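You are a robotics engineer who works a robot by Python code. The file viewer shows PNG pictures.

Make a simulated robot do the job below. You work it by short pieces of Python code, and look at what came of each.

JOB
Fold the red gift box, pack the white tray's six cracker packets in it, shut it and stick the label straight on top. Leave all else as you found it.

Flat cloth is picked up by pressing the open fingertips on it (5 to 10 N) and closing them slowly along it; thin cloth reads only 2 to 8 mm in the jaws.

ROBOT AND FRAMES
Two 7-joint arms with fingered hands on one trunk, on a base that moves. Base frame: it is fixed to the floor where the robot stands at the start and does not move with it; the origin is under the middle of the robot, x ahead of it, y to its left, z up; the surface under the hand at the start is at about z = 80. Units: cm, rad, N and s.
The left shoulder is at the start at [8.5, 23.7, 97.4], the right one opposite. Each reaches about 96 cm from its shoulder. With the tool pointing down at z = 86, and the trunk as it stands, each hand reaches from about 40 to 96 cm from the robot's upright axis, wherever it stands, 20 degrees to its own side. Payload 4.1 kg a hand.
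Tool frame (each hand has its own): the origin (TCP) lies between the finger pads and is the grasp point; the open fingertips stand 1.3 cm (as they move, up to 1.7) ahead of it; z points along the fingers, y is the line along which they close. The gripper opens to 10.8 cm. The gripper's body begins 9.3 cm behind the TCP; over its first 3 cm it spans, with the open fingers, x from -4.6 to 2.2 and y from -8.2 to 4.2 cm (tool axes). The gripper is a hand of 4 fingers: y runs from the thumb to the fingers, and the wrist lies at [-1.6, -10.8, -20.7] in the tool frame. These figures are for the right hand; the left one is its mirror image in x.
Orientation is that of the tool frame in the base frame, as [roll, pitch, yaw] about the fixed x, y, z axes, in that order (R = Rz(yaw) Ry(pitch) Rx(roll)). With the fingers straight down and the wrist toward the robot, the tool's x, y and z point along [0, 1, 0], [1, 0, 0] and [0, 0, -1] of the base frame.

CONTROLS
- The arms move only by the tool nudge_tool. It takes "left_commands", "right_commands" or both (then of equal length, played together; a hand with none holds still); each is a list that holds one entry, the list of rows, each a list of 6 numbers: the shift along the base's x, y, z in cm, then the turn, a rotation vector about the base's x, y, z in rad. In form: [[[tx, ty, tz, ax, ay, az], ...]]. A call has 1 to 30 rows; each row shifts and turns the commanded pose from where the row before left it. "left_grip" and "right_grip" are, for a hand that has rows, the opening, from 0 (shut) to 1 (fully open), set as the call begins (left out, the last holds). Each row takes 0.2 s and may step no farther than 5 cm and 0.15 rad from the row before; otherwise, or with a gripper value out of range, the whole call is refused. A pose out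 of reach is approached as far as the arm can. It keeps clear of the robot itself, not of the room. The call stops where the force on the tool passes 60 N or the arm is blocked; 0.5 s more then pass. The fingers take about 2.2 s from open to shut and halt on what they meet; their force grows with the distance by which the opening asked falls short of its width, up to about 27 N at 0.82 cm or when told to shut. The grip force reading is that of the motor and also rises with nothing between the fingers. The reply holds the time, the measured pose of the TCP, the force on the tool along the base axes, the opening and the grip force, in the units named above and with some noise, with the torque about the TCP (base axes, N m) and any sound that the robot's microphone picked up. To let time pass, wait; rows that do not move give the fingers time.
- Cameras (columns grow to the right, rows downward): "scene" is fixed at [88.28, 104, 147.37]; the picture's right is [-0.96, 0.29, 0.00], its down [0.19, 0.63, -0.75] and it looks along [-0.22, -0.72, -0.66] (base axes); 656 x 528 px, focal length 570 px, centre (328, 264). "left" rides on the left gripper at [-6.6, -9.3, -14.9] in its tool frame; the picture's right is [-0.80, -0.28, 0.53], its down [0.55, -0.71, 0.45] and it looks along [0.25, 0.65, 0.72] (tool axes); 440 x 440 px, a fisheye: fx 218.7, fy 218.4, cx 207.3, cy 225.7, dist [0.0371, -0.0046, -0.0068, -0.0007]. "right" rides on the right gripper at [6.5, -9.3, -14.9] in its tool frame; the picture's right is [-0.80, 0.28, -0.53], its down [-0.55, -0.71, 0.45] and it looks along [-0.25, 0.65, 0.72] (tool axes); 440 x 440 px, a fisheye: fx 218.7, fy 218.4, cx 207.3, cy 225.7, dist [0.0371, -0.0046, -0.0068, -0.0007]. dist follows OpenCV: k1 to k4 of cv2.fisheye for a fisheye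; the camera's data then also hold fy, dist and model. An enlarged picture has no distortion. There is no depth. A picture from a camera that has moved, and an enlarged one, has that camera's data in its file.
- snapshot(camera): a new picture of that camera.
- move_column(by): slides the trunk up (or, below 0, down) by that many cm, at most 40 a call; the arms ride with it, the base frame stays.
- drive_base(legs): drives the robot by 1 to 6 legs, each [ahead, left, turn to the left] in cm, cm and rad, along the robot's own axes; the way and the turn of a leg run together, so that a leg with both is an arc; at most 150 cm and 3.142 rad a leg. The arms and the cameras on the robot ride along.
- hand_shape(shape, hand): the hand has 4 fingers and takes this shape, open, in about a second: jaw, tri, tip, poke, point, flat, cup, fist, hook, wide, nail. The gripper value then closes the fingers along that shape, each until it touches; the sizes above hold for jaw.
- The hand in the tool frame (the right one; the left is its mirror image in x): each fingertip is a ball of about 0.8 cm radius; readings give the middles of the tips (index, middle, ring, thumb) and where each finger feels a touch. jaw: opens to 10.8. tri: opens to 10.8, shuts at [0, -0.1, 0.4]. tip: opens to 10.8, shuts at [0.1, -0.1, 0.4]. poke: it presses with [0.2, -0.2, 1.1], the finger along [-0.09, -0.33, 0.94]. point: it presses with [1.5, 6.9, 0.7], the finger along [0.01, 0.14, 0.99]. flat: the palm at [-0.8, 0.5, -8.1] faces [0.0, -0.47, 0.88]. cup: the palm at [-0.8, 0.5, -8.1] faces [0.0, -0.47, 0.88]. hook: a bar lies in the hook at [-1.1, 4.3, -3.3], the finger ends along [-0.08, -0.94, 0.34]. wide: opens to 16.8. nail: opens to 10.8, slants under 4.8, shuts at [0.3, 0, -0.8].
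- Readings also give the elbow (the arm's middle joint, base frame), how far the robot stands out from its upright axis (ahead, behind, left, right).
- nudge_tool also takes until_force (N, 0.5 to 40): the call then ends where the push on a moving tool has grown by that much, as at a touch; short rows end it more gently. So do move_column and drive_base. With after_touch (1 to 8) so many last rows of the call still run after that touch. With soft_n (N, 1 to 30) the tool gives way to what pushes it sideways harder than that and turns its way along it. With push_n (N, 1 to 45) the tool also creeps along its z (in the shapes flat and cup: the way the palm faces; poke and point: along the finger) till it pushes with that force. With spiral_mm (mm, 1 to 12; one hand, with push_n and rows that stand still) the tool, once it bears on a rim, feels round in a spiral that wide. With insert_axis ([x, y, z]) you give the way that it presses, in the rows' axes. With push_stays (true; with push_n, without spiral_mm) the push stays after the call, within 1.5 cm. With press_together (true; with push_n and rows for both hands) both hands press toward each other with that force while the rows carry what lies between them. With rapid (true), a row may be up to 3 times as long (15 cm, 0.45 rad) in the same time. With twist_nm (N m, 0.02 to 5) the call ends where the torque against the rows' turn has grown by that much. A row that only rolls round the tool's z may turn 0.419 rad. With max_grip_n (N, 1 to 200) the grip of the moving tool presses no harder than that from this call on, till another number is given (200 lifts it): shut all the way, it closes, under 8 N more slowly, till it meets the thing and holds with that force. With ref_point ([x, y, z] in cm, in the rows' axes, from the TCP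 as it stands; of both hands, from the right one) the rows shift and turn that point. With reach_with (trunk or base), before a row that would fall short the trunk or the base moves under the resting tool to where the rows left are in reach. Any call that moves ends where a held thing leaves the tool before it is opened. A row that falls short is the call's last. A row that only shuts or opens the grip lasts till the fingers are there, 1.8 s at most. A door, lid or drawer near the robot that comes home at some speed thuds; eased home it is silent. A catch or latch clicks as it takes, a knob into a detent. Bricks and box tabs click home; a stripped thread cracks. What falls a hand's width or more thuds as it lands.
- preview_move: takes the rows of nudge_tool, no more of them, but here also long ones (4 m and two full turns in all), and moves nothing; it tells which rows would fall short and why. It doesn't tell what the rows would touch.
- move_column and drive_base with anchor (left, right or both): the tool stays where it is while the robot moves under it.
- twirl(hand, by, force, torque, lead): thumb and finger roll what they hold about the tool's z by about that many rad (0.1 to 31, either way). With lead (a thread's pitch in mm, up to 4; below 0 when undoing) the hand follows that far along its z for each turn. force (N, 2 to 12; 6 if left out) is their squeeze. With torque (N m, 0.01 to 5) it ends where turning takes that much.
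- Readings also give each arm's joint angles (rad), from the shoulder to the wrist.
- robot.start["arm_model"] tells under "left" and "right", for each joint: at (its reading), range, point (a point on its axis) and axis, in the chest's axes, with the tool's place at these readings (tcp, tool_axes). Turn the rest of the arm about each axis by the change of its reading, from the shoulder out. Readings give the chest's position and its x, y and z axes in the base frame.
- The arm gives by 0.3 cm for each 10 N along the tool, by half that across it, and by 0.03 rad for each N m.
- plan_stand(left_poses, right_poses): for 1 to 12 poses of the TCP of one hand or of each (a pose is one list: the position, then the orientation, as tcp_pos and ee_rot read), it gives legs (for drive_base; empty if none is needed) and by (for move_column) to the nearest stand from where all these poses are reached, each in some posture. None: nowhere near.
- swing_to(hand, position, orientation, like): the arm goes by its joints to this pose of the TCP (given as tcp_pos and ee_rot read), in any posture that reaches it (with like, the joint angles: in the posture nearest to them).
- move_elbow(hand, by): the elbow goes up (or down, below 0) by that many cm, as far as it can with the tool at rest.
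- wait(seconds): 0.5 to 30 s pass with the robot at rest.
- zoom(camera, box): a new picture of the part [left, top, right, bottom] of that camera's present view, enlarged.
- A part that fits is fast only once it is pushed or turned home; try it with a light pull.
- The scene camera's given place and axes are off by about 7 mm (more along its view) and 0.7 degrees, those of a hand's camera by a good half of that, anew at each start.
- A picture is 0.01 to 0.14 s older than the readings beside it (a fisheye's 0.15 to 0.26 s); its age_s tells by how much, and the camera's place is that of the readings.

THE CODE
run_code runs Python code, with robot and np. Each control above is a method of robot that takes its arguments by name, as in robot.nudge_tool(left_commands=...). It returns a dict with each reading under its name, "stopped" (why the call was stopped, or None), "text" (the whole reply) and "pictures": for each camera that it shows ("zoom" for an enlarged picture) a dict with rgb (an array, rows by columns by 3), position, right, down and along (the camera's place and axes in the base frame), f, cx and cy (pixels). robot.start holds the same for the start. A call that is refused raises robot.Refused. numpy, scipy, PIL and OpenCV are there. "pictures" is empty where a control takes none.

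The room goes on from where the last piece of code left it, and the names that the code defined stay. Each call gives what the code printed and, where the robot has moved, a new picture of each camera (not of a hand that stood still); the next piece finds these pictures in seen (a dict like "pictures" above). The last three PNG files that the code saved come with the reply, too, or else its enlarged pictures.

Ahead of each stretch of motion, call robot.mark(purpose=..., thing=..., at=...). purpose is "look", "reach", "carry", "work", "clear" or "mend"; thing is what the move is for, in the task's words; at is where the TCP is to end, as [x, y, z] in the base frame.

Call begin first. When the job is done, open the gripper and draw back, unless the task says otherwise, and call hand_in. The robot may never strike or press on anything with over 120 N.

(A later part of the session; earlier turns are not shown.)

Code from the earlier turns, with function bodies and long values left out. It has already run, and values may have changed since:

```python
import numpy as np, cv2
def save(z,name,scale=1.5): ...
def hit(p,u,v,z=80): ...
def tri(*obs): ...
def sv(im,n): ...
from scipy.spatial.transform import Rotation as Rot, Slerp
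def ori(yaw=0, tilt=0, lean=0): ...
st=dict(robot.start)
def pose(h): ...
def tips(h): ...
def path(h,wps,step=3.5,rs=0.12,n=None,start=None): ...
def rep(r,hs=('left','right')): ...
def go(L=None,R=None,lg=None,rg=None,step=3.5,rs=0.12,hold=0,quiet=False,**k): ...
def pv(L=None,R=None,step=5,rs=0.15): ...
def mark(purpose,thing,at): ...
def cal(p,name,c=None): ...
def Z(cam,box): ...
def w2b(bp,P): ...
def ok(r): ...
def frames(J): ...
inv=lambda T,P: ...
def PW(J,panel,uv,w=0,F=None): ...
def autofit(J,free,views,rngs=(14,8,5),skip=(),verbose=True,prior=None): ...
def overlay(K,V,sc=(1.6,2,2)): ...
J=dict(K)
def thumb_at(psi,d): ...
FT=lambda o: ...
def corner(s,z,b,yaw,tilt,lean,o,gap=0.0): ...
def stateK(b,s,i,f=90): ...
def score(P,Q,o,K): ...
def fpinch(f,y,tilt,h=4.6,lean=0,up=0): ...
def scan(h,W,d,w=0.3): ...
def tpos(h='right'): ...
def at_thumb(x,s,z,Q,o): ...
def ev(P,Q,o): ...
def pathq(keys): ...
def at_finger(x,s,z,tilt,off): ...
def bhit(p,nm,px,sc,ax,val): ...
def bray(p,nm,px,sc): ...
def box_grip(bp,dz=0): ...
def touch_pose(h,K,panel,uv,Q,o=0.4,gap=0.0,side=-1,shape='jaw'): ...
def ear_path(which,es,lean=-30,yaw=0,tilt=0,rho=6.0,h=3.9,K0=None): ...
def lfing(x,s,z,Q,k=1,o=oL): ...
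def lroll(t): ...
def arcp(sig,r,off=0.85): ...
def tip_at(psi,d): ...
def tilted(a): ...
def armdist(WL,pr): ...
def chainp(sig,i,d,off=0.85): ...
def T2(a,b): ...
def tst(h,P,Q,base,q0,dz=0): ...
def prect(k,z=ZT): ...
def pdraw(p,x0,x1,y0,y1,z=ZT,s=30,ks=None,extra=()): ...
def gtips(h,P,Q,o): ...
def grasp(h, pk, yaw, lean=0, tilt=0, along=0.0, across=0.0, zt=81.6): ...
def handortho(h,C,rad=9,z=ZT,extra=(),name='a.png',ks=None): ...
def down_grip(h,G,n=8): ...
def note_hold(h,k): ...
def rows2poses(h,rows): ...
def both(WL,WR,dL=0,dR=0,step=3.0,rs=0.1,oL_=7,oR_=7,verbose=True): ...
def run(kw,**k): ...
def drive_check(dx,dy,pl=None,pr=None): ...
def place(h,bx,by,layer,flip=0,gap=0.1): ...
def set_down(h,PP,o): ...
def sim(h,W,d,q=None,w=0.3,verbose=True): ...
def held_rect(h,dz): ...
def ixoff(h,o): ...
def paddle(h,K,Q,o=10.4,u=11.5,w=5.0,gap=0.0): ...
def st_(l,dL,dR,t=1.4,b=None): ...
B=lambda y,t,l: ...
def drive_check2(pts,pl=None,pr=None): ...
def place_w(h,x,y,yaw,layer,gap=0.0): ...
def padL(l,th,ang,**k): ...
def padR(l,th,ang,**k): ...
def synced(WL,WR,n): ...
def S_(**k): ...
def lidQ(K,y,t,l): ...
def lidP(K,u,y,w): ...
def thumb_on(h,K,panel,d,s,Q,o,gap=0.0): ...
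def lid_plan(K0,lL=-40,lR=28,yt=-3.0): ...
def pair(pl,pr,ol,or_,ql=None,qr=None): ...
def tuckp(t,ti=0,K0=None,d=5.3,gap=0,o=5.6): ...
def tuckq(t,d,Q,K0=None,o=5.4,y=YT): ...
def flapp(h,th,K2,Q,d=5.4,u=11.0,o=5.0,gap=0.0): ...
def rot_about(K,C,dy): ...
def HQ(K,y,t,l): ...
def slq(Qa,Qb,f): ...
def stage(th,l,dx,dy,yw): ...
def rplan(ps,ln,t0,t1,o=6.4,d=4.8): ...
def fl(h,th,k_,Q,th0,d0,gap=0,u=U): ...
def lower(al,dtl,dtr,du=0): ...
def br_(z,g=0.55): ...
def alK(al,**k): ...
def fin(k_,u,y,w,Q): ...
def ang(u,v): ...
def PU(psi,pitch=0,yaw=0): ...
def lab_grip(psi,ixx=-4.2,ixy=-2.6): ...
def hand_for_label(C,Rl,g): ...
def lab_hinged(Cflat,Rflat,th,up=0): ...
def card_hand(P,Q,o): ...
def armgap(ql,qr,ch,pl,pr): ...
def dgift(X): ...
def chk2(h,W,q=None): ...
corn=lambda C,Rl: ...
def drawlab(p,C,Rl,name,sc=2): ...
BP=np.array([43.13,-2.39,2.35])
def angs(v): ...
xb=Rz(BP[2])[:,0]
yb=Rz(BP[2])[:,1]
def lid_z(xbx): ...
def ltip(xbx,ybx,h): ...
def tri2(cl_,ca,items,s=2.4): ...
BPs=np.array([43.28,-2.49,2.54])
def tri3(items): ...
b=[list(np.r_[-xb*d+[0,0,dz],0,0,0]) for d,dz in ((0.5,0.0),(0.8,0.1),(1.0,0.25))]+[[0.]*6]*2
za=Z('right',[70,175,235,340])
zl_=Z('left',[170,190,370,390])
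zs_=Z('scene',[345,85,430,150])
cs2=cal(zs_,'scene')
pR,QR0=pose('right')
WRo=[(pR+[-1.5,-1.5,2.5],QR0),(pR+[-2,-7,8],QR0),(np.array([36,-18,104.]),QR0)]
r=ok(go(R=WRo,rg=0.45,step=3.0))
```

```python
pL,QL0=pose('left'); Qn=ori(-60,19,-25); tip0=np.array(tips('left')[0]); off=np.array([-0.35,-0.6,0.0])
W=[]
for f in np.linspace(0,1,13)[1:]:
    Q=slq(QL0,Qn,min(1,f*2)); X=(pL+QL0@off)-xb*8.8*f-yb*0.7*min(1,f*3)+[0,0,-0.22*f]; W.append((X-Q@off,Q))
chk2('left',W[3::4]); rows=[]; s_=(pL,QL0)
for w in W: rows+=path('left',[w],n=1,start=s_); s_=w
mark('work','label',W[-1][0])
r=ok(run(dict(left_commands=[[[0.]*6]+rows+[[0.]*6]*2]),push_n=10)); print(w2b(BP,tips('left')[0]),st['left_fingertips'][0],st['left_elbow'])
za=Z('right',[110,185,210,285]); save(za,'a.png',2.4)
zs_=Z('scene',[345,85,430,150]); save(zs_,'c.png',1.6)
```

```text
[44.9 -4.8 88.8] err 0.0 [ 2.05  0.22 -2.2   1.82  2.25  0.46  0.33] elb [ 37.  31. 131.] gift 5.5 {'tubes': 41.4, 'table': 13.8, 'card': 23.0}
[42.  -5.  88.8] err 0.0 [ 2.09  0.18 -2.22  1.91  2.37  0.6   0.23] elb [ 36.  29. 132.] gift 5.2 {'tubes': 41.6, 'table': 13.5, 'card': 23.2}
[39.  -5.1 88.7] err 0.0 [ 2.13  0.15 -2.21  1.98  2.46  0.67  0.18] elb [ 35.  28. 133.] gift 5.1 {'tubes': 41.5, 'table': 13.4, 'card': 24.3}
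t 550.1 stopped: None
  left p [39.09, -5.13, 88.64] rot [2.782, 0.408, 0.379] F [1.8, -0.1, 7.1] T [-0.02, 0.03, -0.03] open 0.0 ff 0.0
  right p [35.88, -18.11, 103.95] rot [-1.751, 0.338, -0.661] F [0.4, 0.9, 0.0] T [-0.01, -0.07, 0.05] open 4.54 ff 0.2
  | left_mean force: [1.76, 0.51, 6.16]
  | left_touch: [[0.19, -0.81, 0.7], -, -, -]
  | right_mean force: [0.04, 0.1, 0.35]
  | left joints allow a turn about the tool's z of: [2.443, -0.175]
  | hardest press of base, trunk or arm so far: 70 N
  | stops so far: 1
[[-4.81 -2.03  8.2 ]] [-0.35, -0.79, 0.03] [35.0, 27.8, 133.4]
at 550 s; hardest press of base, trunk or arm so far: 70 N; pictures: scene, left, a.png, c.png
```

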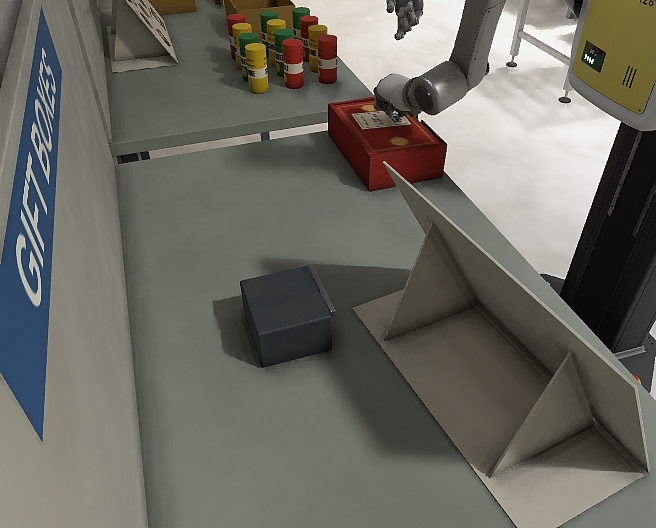

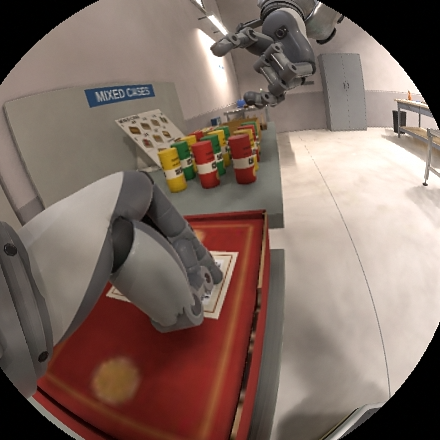

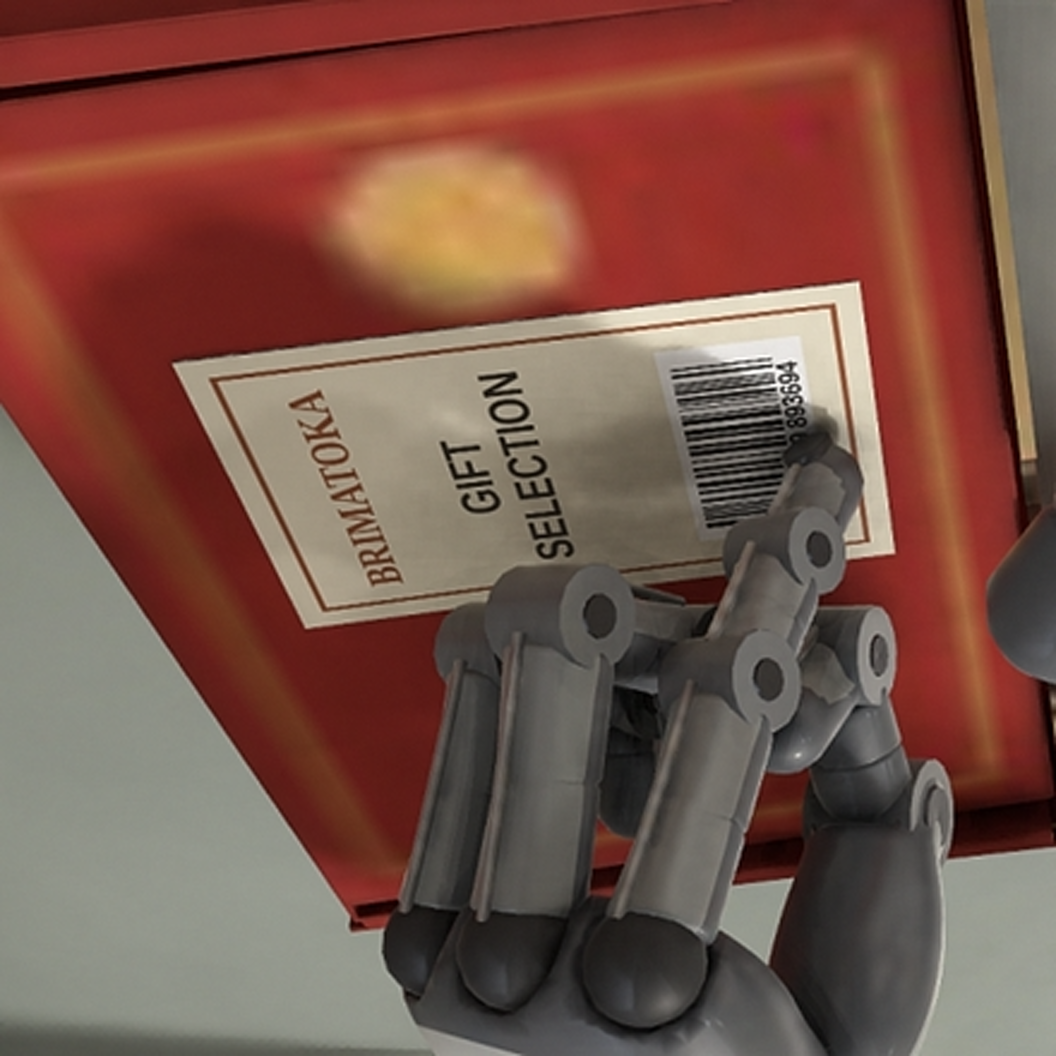

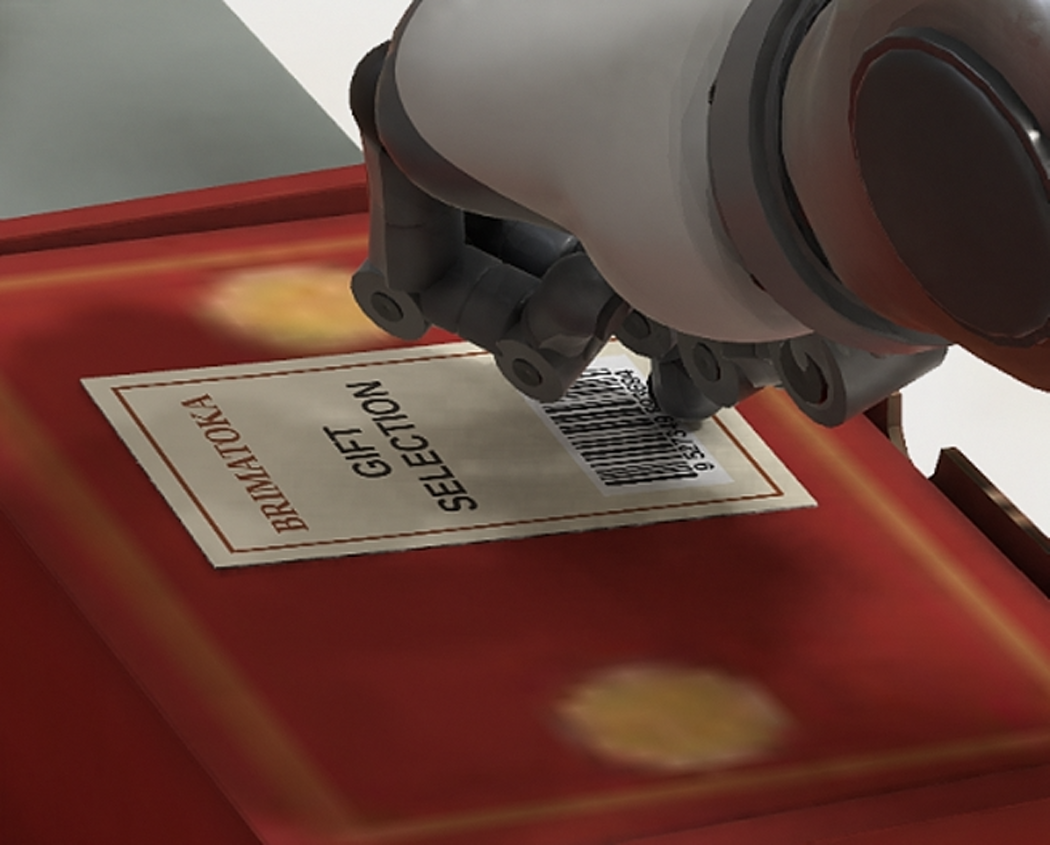

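```python
pL,QL0=pose('left'); t0=w2b(BP,tips('left')[0])[0]
def ut(x,y): return (pL+xb*(x-t0[0])+yb*(y-t0[1])+[0,0,-0.42+0.042*(x-t0[0])],QL0)
W=[ut(-4.7,-3.6),ut(-4.0,-4.6),ut(3.6,-4.9),ut(4.4,-4.0),ut(4.5,-0.8),ut(3.7,0.1),ut(-4.6,0.4)]
chk2('left',W[1::2]+W[-1:])
mark('work','label',W[-1][0])
r=ok(go(L=W[:3],step=0.95,rs=0.1,quiet=True)) if False else None
rows=path('left',W,step=0.98); print(len(rows))
r=ok(run(dict(left_commands=[rows+[[0.]*6]*2]))); print(w2b(BP,tips('left')[0]),st['left_fingertips'][0])
```

```text
[40.  -7.7 88.3] err 0.0 [ 2.13  0.1  -2.2   1.89  2.47  0.63  0.21] elb [ 35.  26. 132.] gift 4.7 {'tubes': 38.9, 'table': 13.0, 'card': 26.2}
[48.4 -6.7 88.6] err 0.0 [ 1.98  0.2  -2.19  1.7   2.15  0.44  0.39] elb [ 38.  31. 129.] gift 5.1 {'tubes': 39.9, 'table': 13.4, 'card': 22.5}
[47.5 -2.7 88.6] err 0.0 [ 1.99  0.28 -2.23  1.81  2.15  0.49  0.34] elb [ 39.  34. 130.] gift 5.1 {'tubes': 43.9, 'table': 13.4, 'card': 19.6}
[39.2 -2.7 88.2] err 0.0 [ 2.12  0.18 -2.25  2.02  2.44  0.69  0.16] elb [ 36.  29. 133.] gift 4.7 {'tubes': 43.8, 'table': 13.0, 'card': 22.2}
25
t 556.0 stopped: None
  left p [39.14, -2.59, 88.07] rot [2.782, 0.411, 0.377] F [0.8, 0.7, 7.8] T [-0.05, -0.02, 0.01] open 0.0 ff 0.0
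  right p [35.85, -18.1, 103.98] rot [-1.752, 0.338, -0.665] F [0.3, -0.9, 0.2] T [0.03, 0.01, -0.01] open 4.54 ff 0.0
  | left_mean force: [0.17, 0.05, 6.79]
  | left_touch: [[0.28, 0.23, 1.05], -, -, -]
  | right_mean force: [-0.17, 0.12, -0.23]
  | left joints allow a turn about the tool's z of: [2.967, -0.349]
  | hardest press of base, trunk or arm so far: 70 N
  | stops so far: 1
[[-4.2  -0.23  7.63]] [-0.18, 0.03, 0.26]
at 556 s; hardest press of base, trunk or arm so far: 70 N; pictures: scene, left
```

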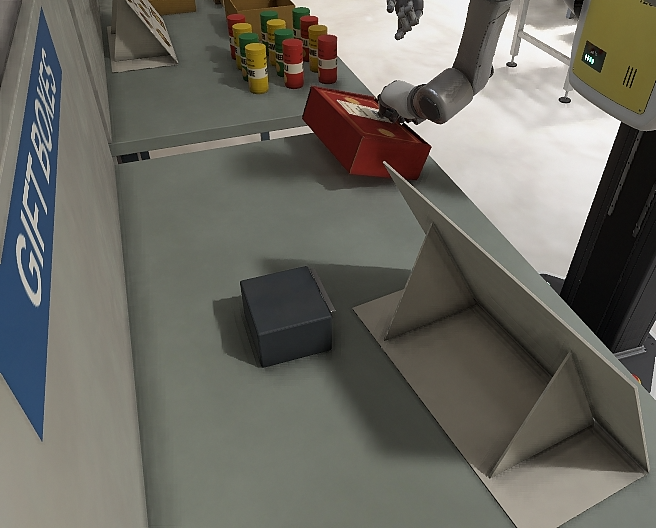

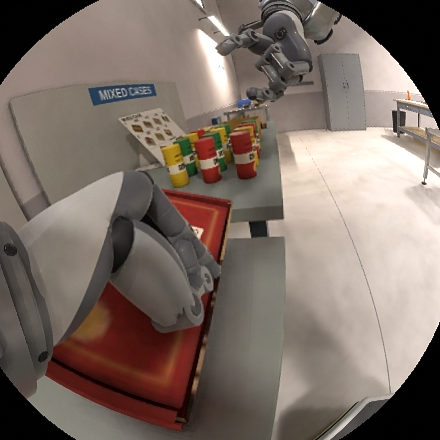

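```python
zs_=Z('scene',[290,60,460,197]); save(zs_,'a.png',1.6)
za=Z('right',[55,135,225,305]); save(za,'b.png',2.4)
zl_=Z('left',[130,170,330,370]); save(zl_,'c.png',2.2)
print(tips('left'))
```

```text
[[38.94 -2.8  87.93]
 [40.72  0.3  91.88]
 [42.37  1.8  91.84]
 [39.37 -0.47 91.94]]
at 556 s; hardest press of base, trunk or arm so far: 70 N; pictures: a.png, b.png, c.png
```

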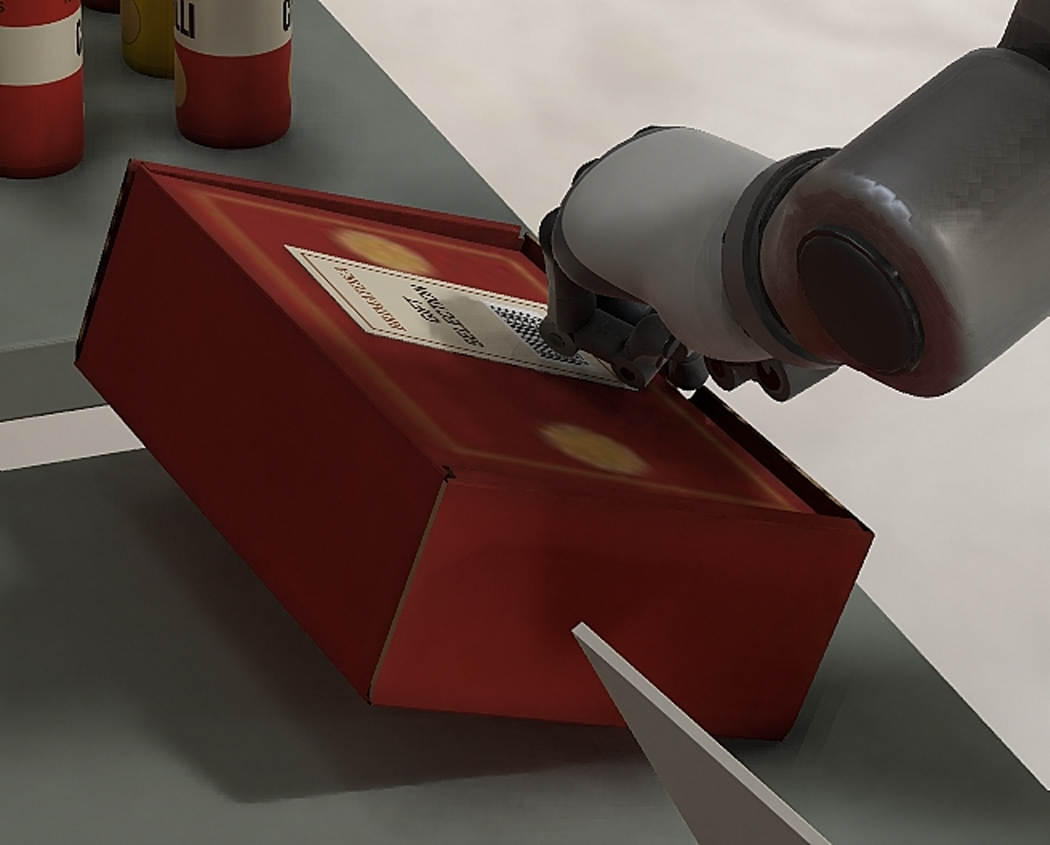

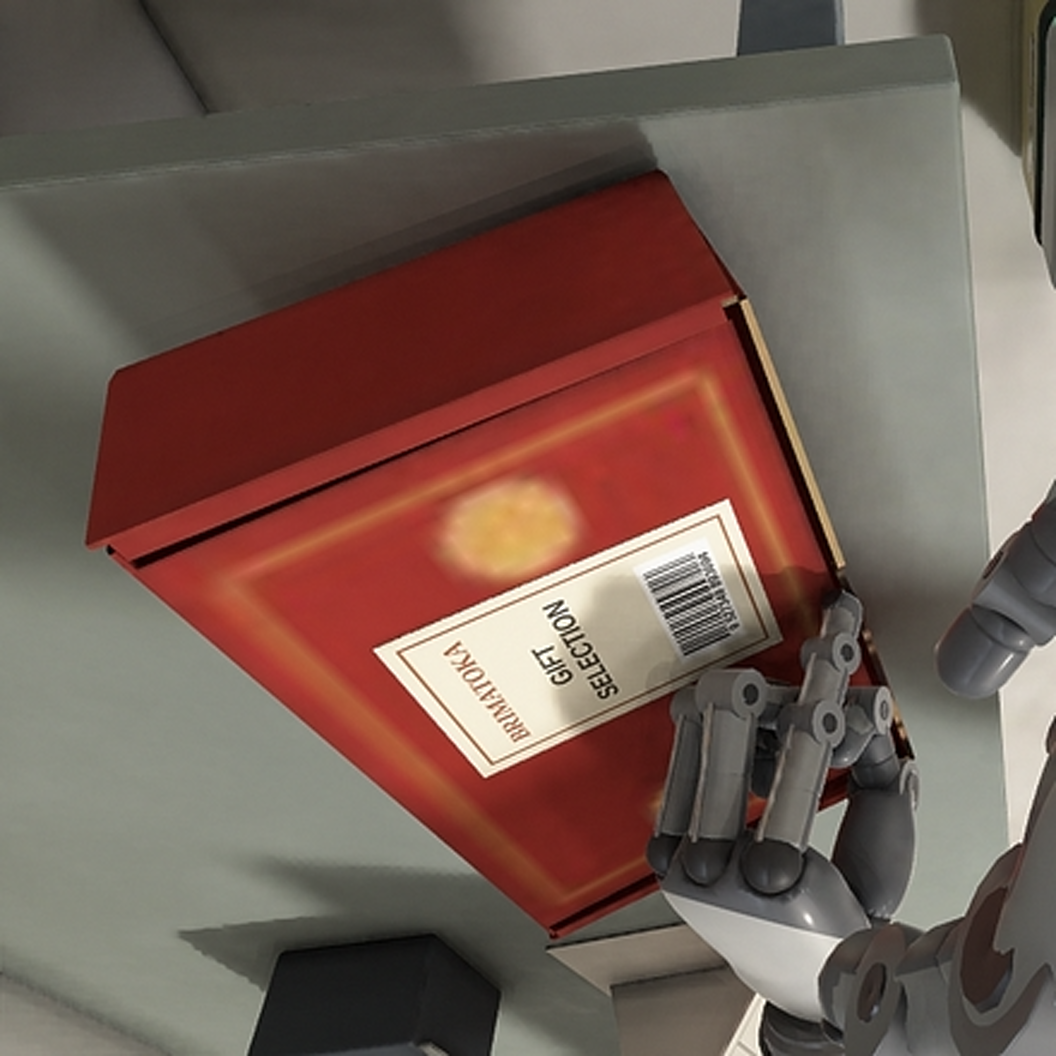

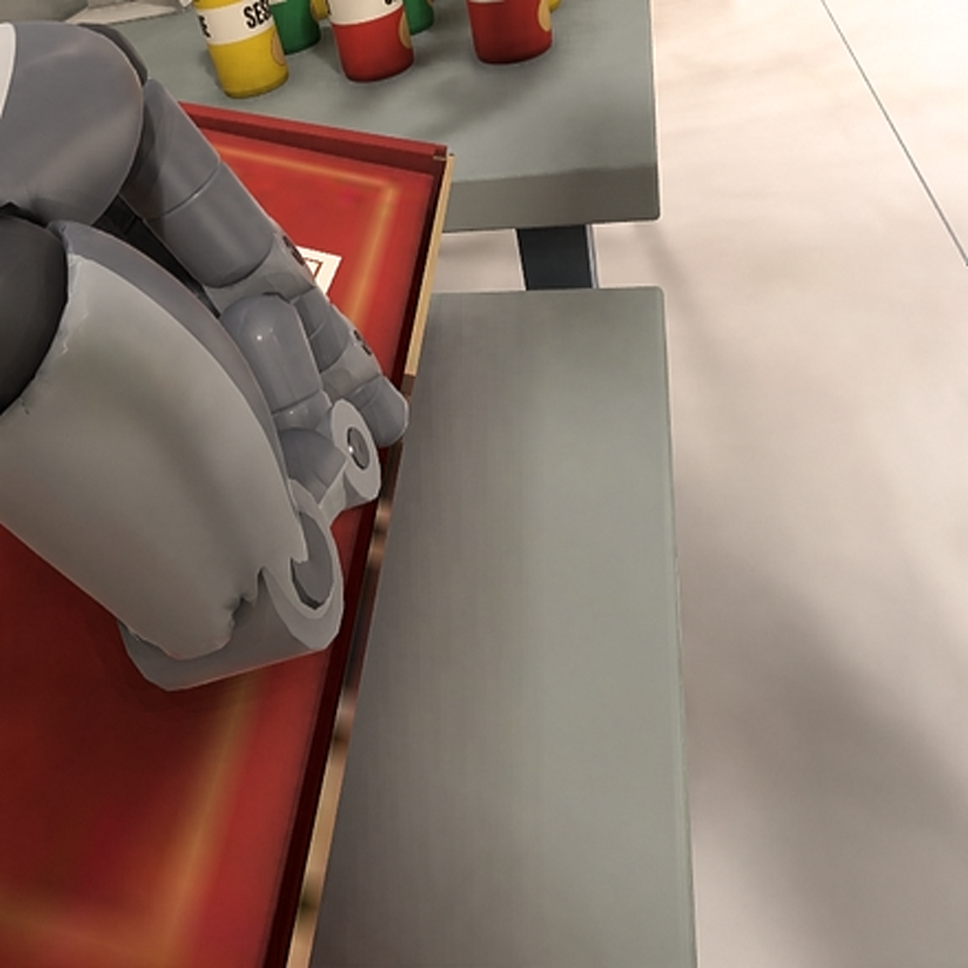

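```python
V=[('scene',zs_),('right',za),('left',zl_)]
cs2=cal(zs_,'scene'); ca=cal(za,'right')
def t2(a_,b_): return tri((cs2,a_[0]/1.6,a_[1]/1.6),(ca,b_[0]/2.4,b_[1]/2.4))
for nm,a_,b_ in (('BRtop',(131,159),(86,545)),('BLtop',(447,480),(549,940)),('BRbot',(76,363),(112,372)),('FRtop',(523,227),(746,298))): print(nm,t2(a_,b_))
print('FLbot',hit(cs2,782/1.6,740/1.6,80),'FRbot',hit(ca,661/2.4,169/2.4,80))
K=dict(J); K.update(x=49.0,y=-3.0,z=82.3,pitch=-14,yaw=5)
K=autofit(K,['x','y','z','yaw','pitch','roll'],V[:2],rngs=(25,16,10,6,4)); overlay(K,V[:2],(1.6,2.2))
print(inv(frames(K)['floor'],np.array(tips('left'))).round(2)); print(PW(K,'floor',[[-8.6,-13,-0.28],[-8.6,13,-0.28],[8.6,0,-0.28]]))
```

```text
BRtop (array([ 56.32, -14.69,  93.14]), [0.02, 0.02])
BLtop (array([53.26, 11.53, 93.26]), [0.09, 0.09])
BRbot (array([ 58.8 , -14.34,  85.64]), [0.04, 0.04])
FRtop (array([ 39.93, -16.47,  87.57]), [0.24, 0.24])
FLbot [39.76  9.53 80.  ] FRbot [ 42.7  -16.22  80.  ]
x=49.29(0.0) y=-2.33(0.0) z=83.08(0.0) yaw=6.82(0.1) pitch=-18.83(0.1) roll=0.03(0.1) n [50, 45] med 0.24
[[-8.21  0.77  7.93]
 [-4.92  3.64 10.98]
 [-3.21  4.93 10.35]
 [-6.26  3.04 11.5 ]]
[[ 42.88 -16.11  80.05]
 [ 39.81   9.55  80.06]
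 [ 57.42  -1.36  85.57]]
at 556 s; hardest press of base, trunk or arm so far: 70 N; pictures: a.png, b.png
```

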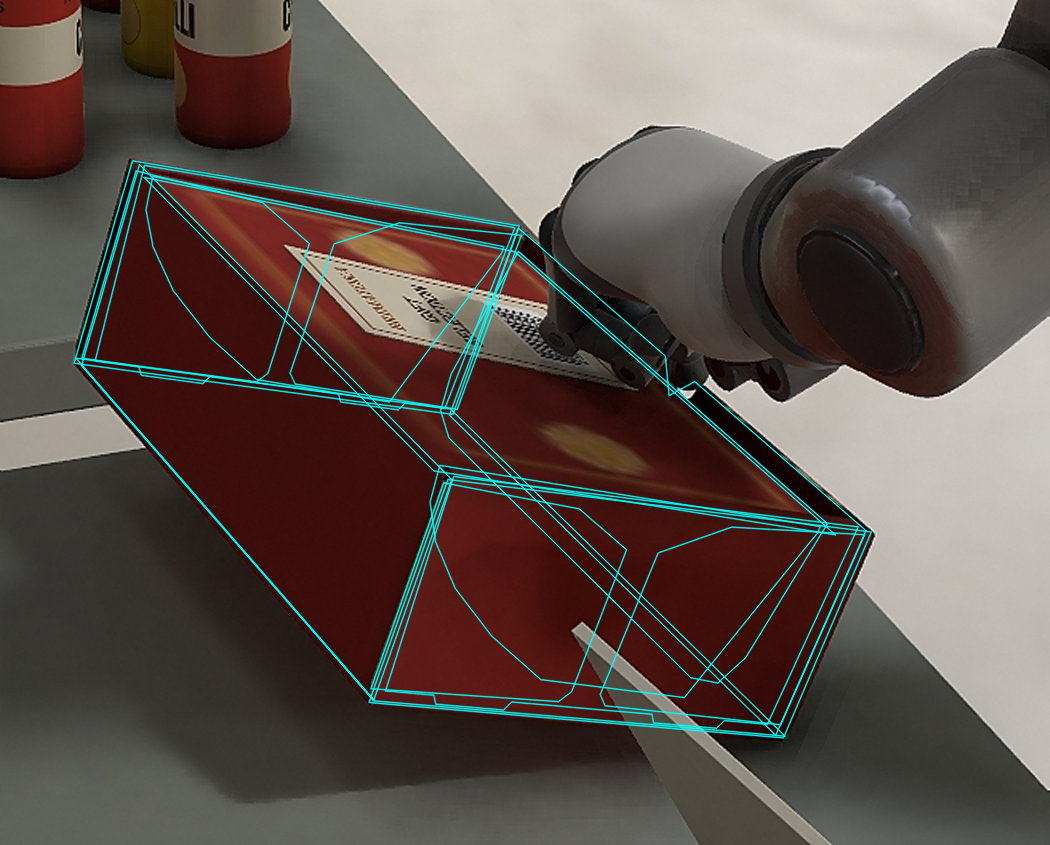

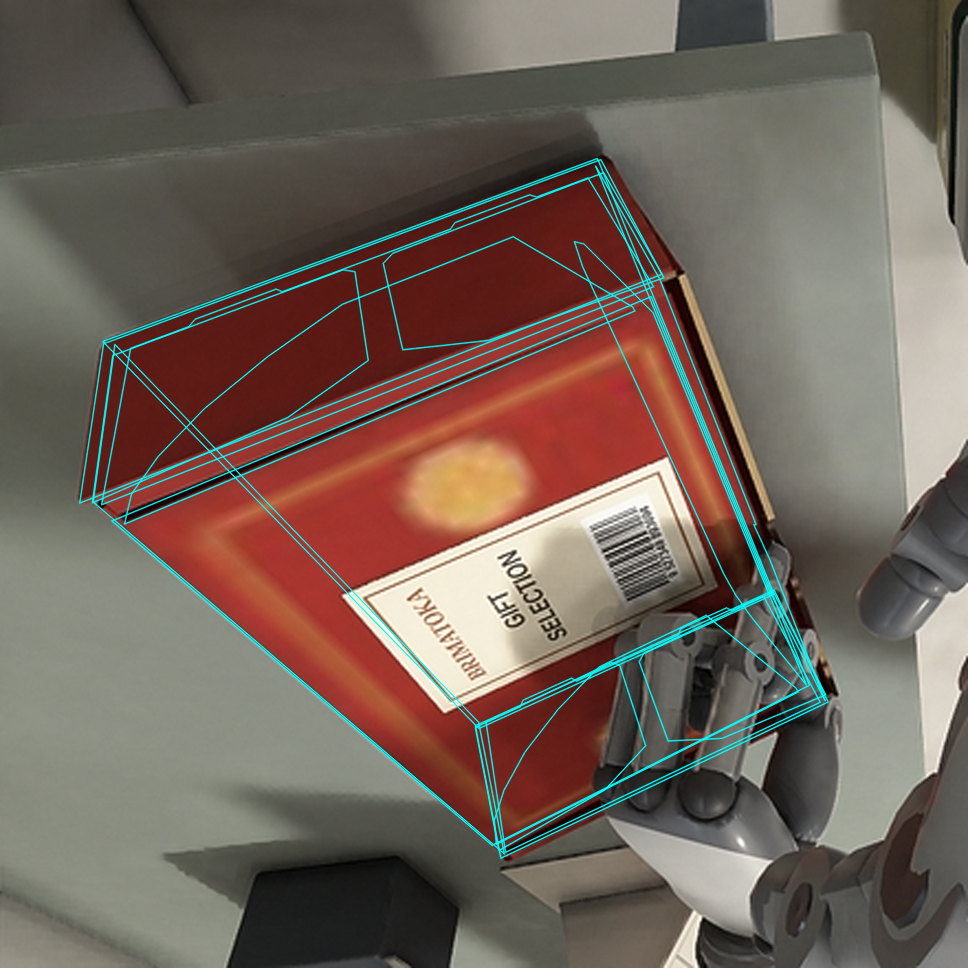

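```python
pL,QL0=pose('left'); tip=np.array(tips('left')[0]); piv=PW(K,'floor',[[-8.6,0.8,-0.28]])[0]; ax_=frames(K)['floor'][:3,1]
def arc_(a): return piv+Rot.from_rotvec(ax_*np.radians(a)).as_matrix()@(tip-piv)-tip
AN=[2,4.5,7.5,10.5,13,15.2,17,18.5,19.8]; d=[np.zeros(3)]+[arc_(a) for a in AN]; print(np.round(d[-1],2))
rows=[list(np.r_[d[i+1]-d[i],0,0,0]) for i in range(len(AN))]
mark('mend','red gift box',pL+d[-1])
r=ok(run(dict(left_commands=[rows+[[0.]*6]*2])))
zs_=Z('scene',[290,60,460,197]); save(zs_,'a.png',1.6)
za=Z('right',[55,135,225,305]); save(za,'b.png',2.4)
```

```text
[2.79 0.33 0.32]
t 558.4 stopped: None
  left p [41.74, -2.2, 88.25] rot [2.783, 0.414, 0.375] F [-2.6, -0.6, 3.3] T [0.03, -0.02, -0.01] open 0.0 ff 0.0
  right p [35.86, -18.12, 103.96] rot [-1.752, 0.338, -0.665] F [-0.2, -1.2, -0.1] T [-0.04, 0.03, -0.03] open 4.54 ff 0.1
  | left_mean force: [-2.61, -0.04, 2.9]
  | left_touch: [[0.28, 0.27, 0.94], -, -, -]
  | right_mean force: [0.2, 0.67, -0.14]
  | left joints allow a turn about the tool's z of: [3.142, -0.349]
  | hardest press of base, trunk or arm so far: 70 N
  | stops so far: 1
at 558 s; hardest press of base, trunk or arm so far: 70 N; pictures: scene, left, a.png, b.png
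```

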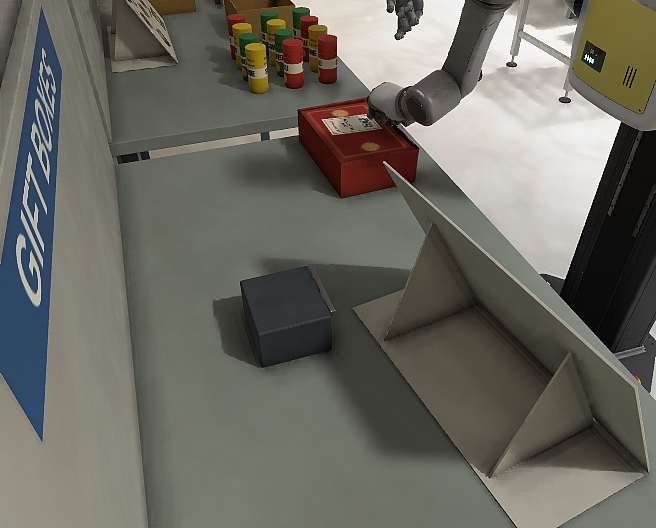

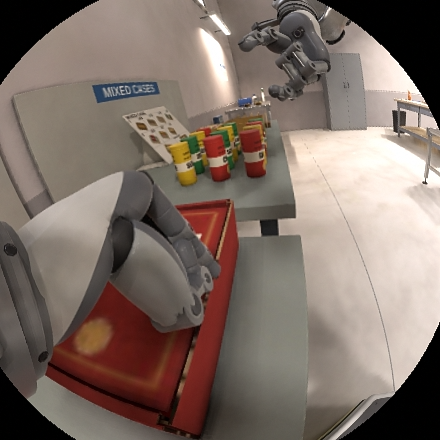

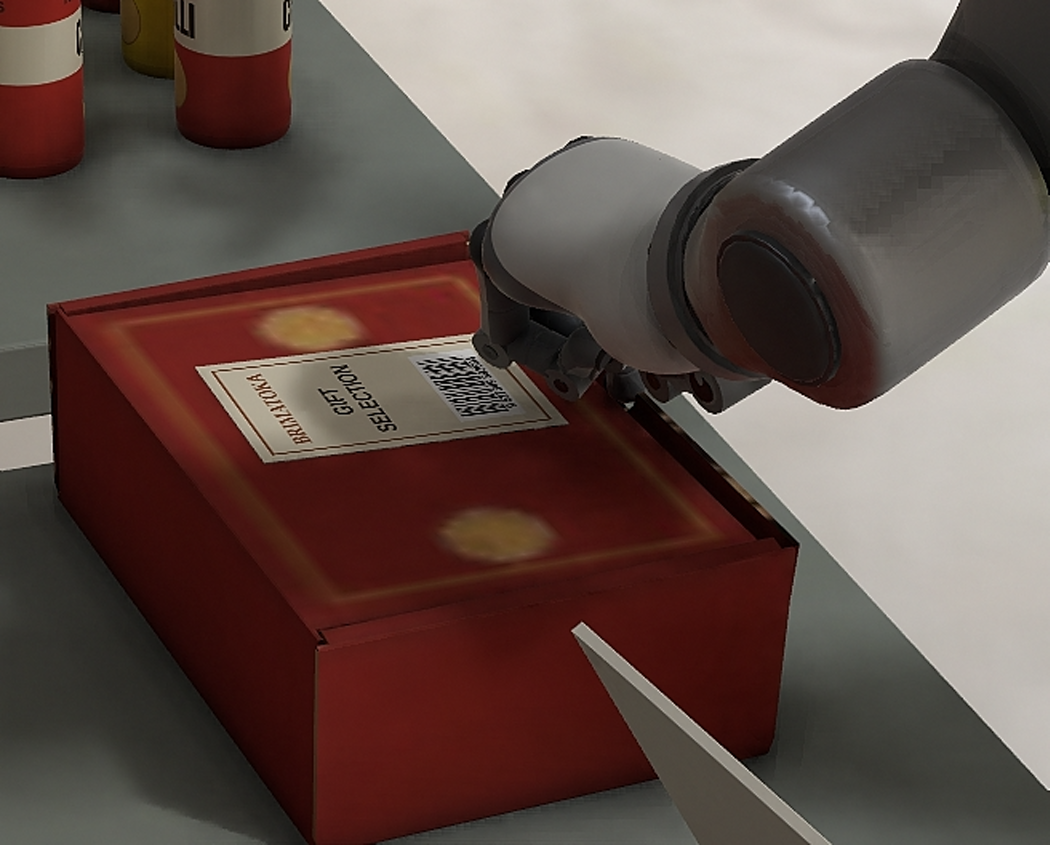

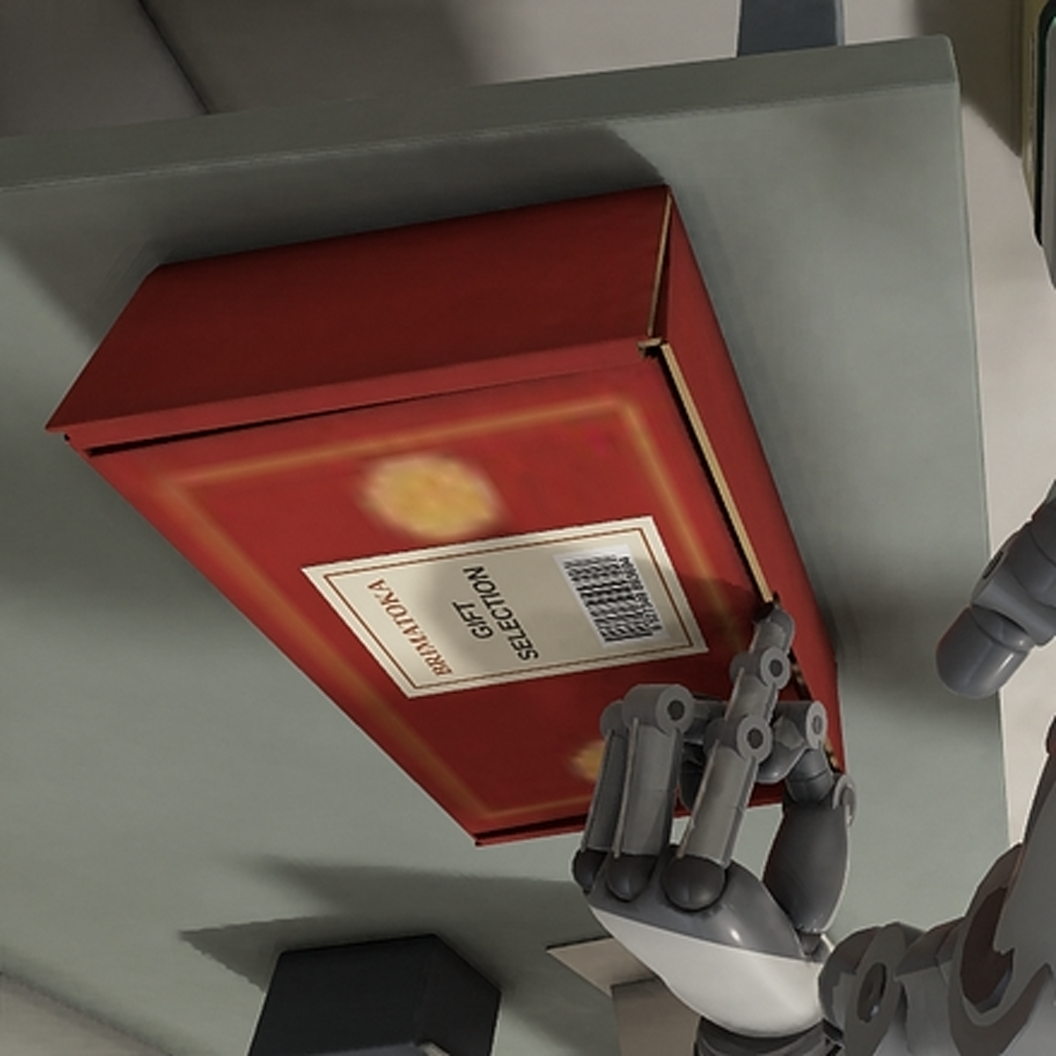

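```python
pL,QL0=pose('left'); Qe=ori(-60,10,-25)
W=[(pL+[-0.15,0,1.0],QL0),(pL+[-0.3,0.5,4.0],QL0),(pL+[-1,7,10],slq(QL0,Qe,0.5)),(np.array([40,13,103.]),Qe)]
chk2('left',W[2:])
rows=path('left',W[:1],n=1)+path('left',W[1:],step=3.0,start=W[0])
mark('clear','red gift box',W[-1][0])
r=ok(run(dict(left_commands=[rows+[[0.]*6]])))
zs_=Z('scene',[290,85,430,205]); sv(cv2.resize(br_(zs_,0.7),None,fx=1.6,fy=1.6),'a.png')
za=Z('right',[55,135,225,305]); sv(cv2.resize(br_(za,0.7),None,fx=2.4,fy=2.4),'b.png')
save(robot.snapshot(camera='left')['pictures']['left'],'c.png',2.2)
```

```text
[40.7  4.8 98.2] err 0.0 [ 2.19  0.57 -2.14  2.17  2.32  0.35  0.22] elb [ 34.  42. 140.] gift 15.0 {'tubes': 52.6, 'table': 23.3, 'card': 20.2}
[ 40.  13. 103.] err 0.0 [ 2.17  0.9  -2.04  2.29  2.24  0.04  0.23] elb [ 31.  54. 141.] gift 20.3 {'tubes': 61.3, 'table': 28.1, 'card': 18.7}
t 560.9 stopped: None
  left p [40.15, 12.85, 102.93] rot [2.952, 0.427, 0.445] F [-0.5, -1.1, -0.2] T [0.04, 0.01, 0.03] open 0.0 ff 0.1
  right p [35.95, -18.15, 103.8] rot [-1.752, 0.341, -0.664] F [1.1, -1.7, 0.1] T [0.0, -0.02, 0.0] open 4.54 ff 0.1
  | left joints allow a turn about the tool's z of: [3.665, -1.396]
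  | hardest press of base, trunk or arm so far: 70 N
  | stops so far: 1
at 561 s; hardest press of base, trunk or arm so far: 70 N; pictures: scene, left, a.png, b.png, c.png
```

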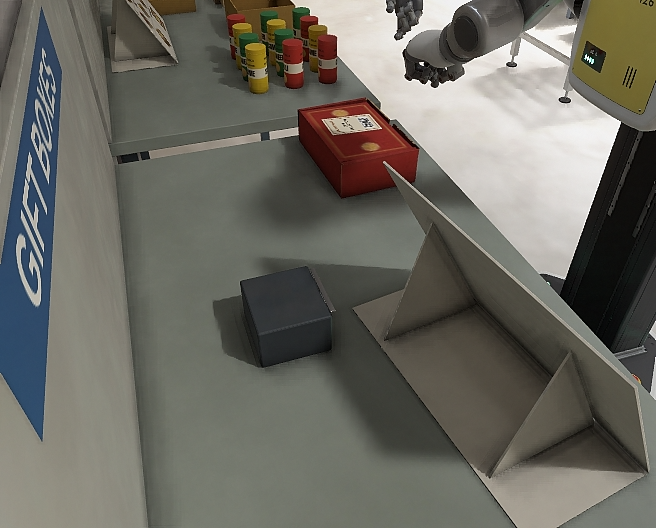

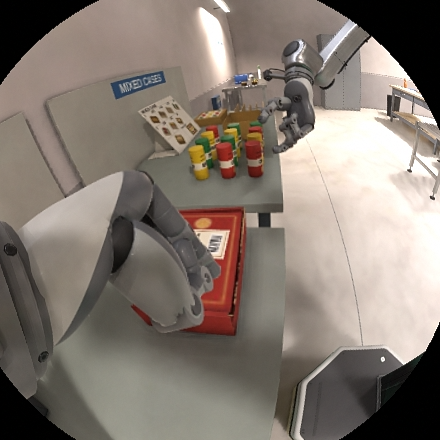

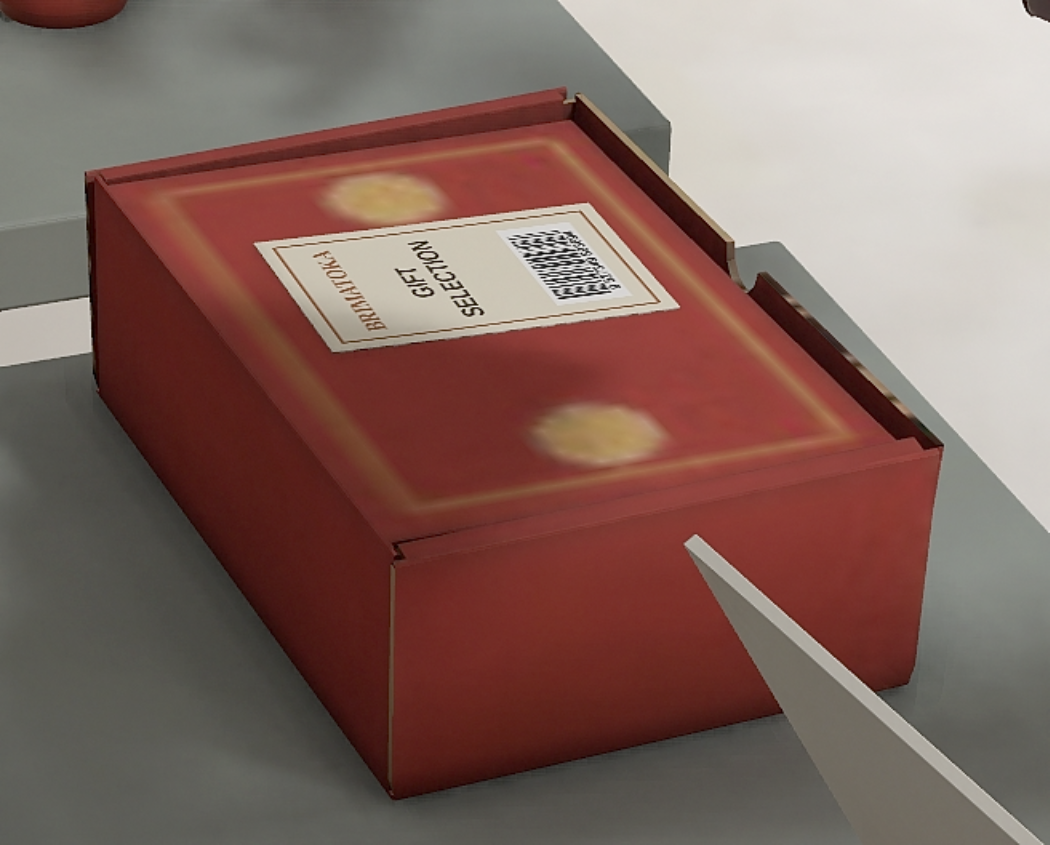

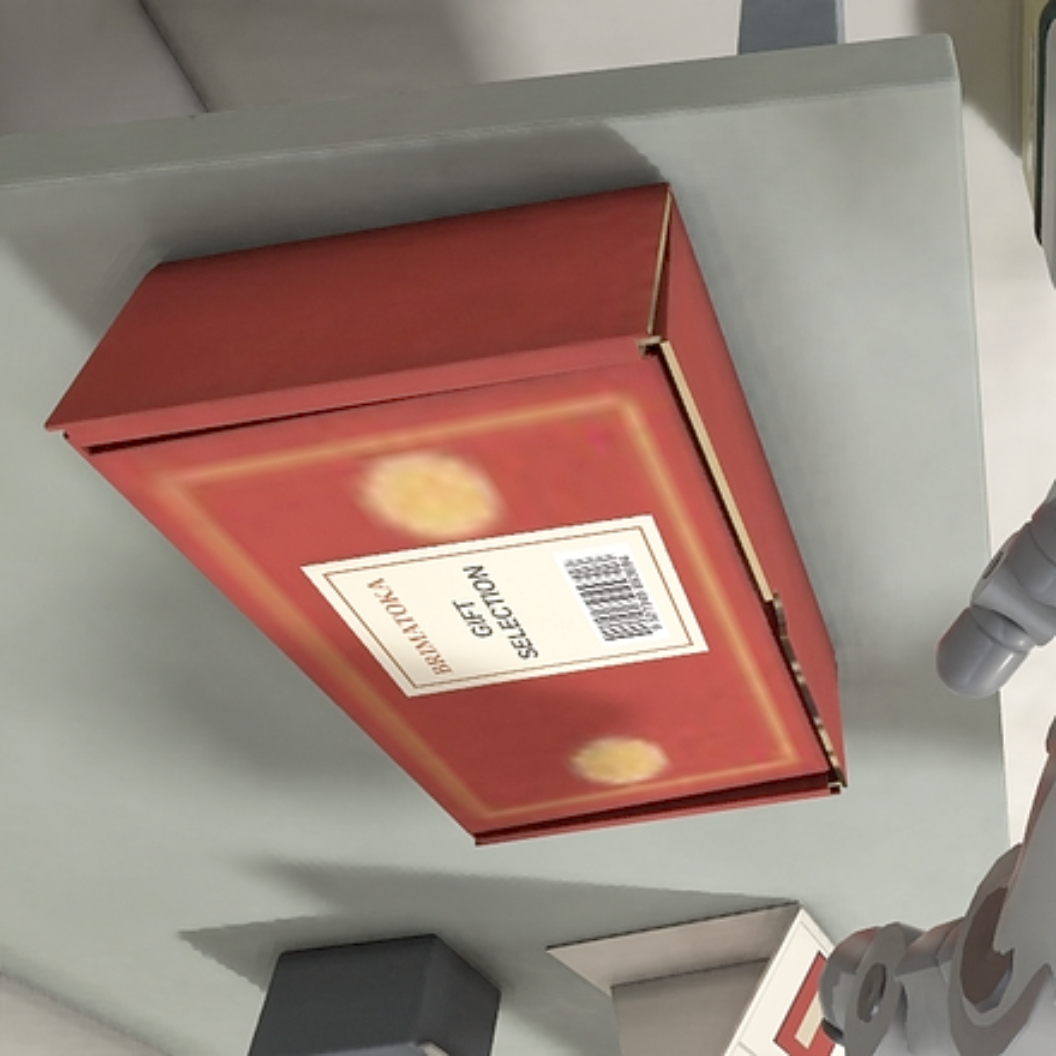

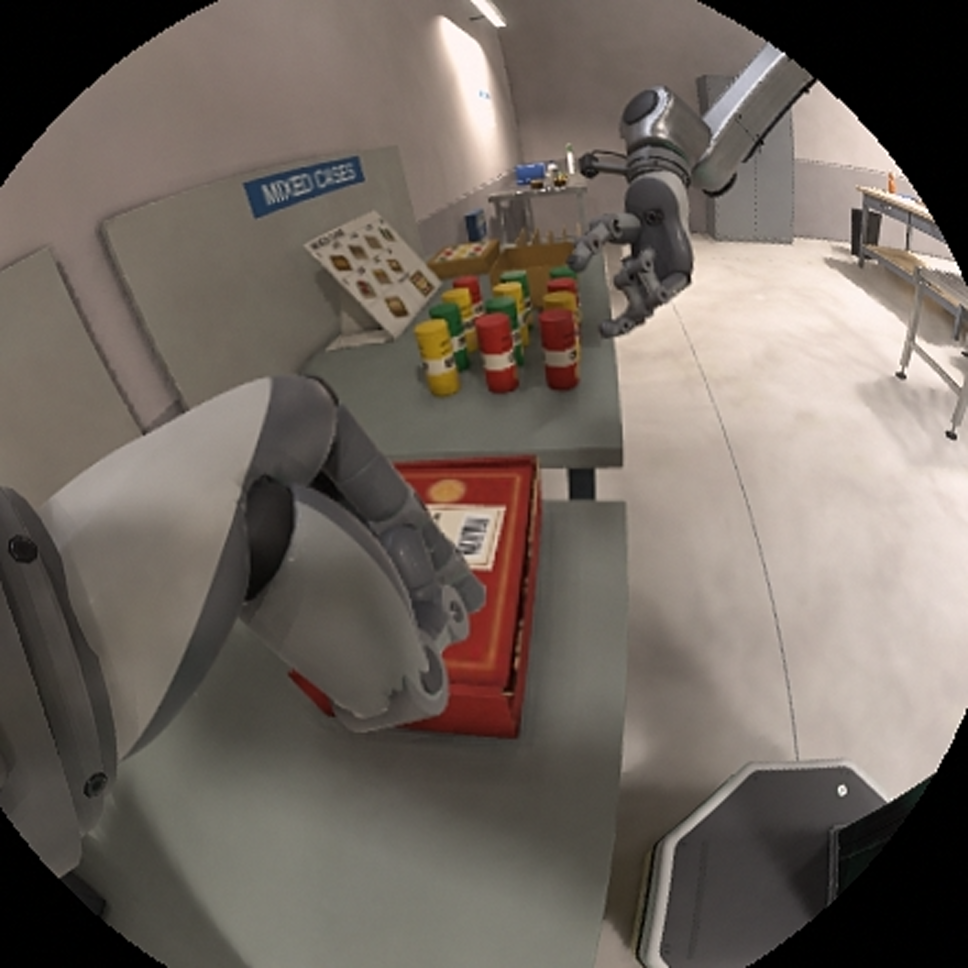

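```python
cs2=cal(zs_,'scene'); ca=cal(za,'right')
K=dict(J); K.update(x=50.1,y=-2.1,yaw=6.5,z=80.3,pitch=0,roll=0)
V=[('scene',zs_),('right',za)]
K=autofit(K,['x','y','yaw'],V,rngs=(12,8,5,4)); K=autofit(K,['x','y','yaw','f','b','sL','sR','pitch','z'],V,rngs=(5,4,3))
BP=np.array([K['x'],K['y'],K['yaw']]); PT_={}
for nm,a_,b_ in (('labFR',(253,244),(301,566)),('labFL',(332,352),(408,696)),('labNR',(588,202),(652,515)),('labNL',(681,308),(708,651)),('gBR',(163,202),(175,481)),('gBL',(413,508),(485,814)),('gFR',(548,143),(625,403)),('gFL',(850,437),(790,759)),('sideBR',(85,171),(46,426)),('sideBL',(397,567),(475,845)),('frontR out',(580,93),(671,342)),('frontL',(944,446),(847,785))):
    X,e=tri((cs2,(a_[0]+.5)/1.6-.5,(a_[1]+.5)/1.6-.5),(ca,(b_[0]+.5)/2.4-.5,(b_[1]+.5)/2.4-.5)); PT_[nm]=w2b(BP,X)[0]; print(nm,PT_[nm].round(2),e)
L4=np.array([PT_[k] for k in ('labFR','labFL','labNR','labNL')]); G4=np.array([PT_[k] for k in ('gBR','gBL','gFR','gFL')])
def yw(P): 
    u=(P[0]+P[1]-P[2]-P[3]); v=(P[1]+P[3]-P[0]-P[2]); return np.degrees([np.arctan2(u[1],u[0]),np.arctan2(-v[0],v[1]),np.arctan2(u[2],u[0])]).round(1)
print('label centre',L4.mean(0).round(2),'yaw,yaw,slope',yw(L4),'gold',G4.mean(0).round(2),yw(G4))
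z1=Z('right',[140,160,190,210]); sv(cv2.resize(br_(z1,0.6),None,fx=2,fy=2),'a.png')
z2=Z('left',[205,290,265,350]); sv(cv2.resize(br_(z2,0.6),None,fx=2,fy=2),'b.png')
overlay(K,V[:1],(1.6,)) if False else None
```

```text
x=50.13(0.0) y=-2.21(0.0) yaw=4.84(0.1) n [60, 114] med 0.53
x=50.15(0.0) y=-2.19(0.0) yaw=4.83(0.1) f=87.88(0.9) b=90.39(0.4) sL=89.55(0.7) sR=90.33(0.3) pitch=-0.06(0.1) z=80.33(0.0) n [54, 53] med 0.20
labFR [ 5.26 -6.4   7.71] [0.01, 0.01]
labFL [5.62 1.2  7.79] [0.01, 0.01]
labNR [-6.17 -5.85  7.29] [0.02, 0.02]
labNL [-5.78  1.82  7.32] [0.01, 0.01]
gBR [  6.76 -10.53   7.52] [0.01, 0.01]
gBL [ 6.93 10.55  7.78] [0.05, 0.05]
gFR [ -6.9  -10.51   7.14] [0.06, 0.06]
gFL [-6.92 10.72  7.21] [0.12, 0.12]
sideBR [  8.48 -13.29   7.68] [0.01, 0.01]
sideBL [ 8.61 13.24  7.74] [0.1, 0.1]
frontR out [ -9.06 -12.72   7.58] [0.06, 0.06]
frontL [-8.95 12.88  7.64] [0.01, 0.01]
label centre [-0.27 -2.31  7.53] yaw,yaw,slope [-2.9 -2.8  2.2] gold [-0.03  0.06  7.41] [-0.4 -0.2  2. ]
at 561 s; hardest press of base, trunk or arm so far: 70 N; pictures: a.png, b.png
```

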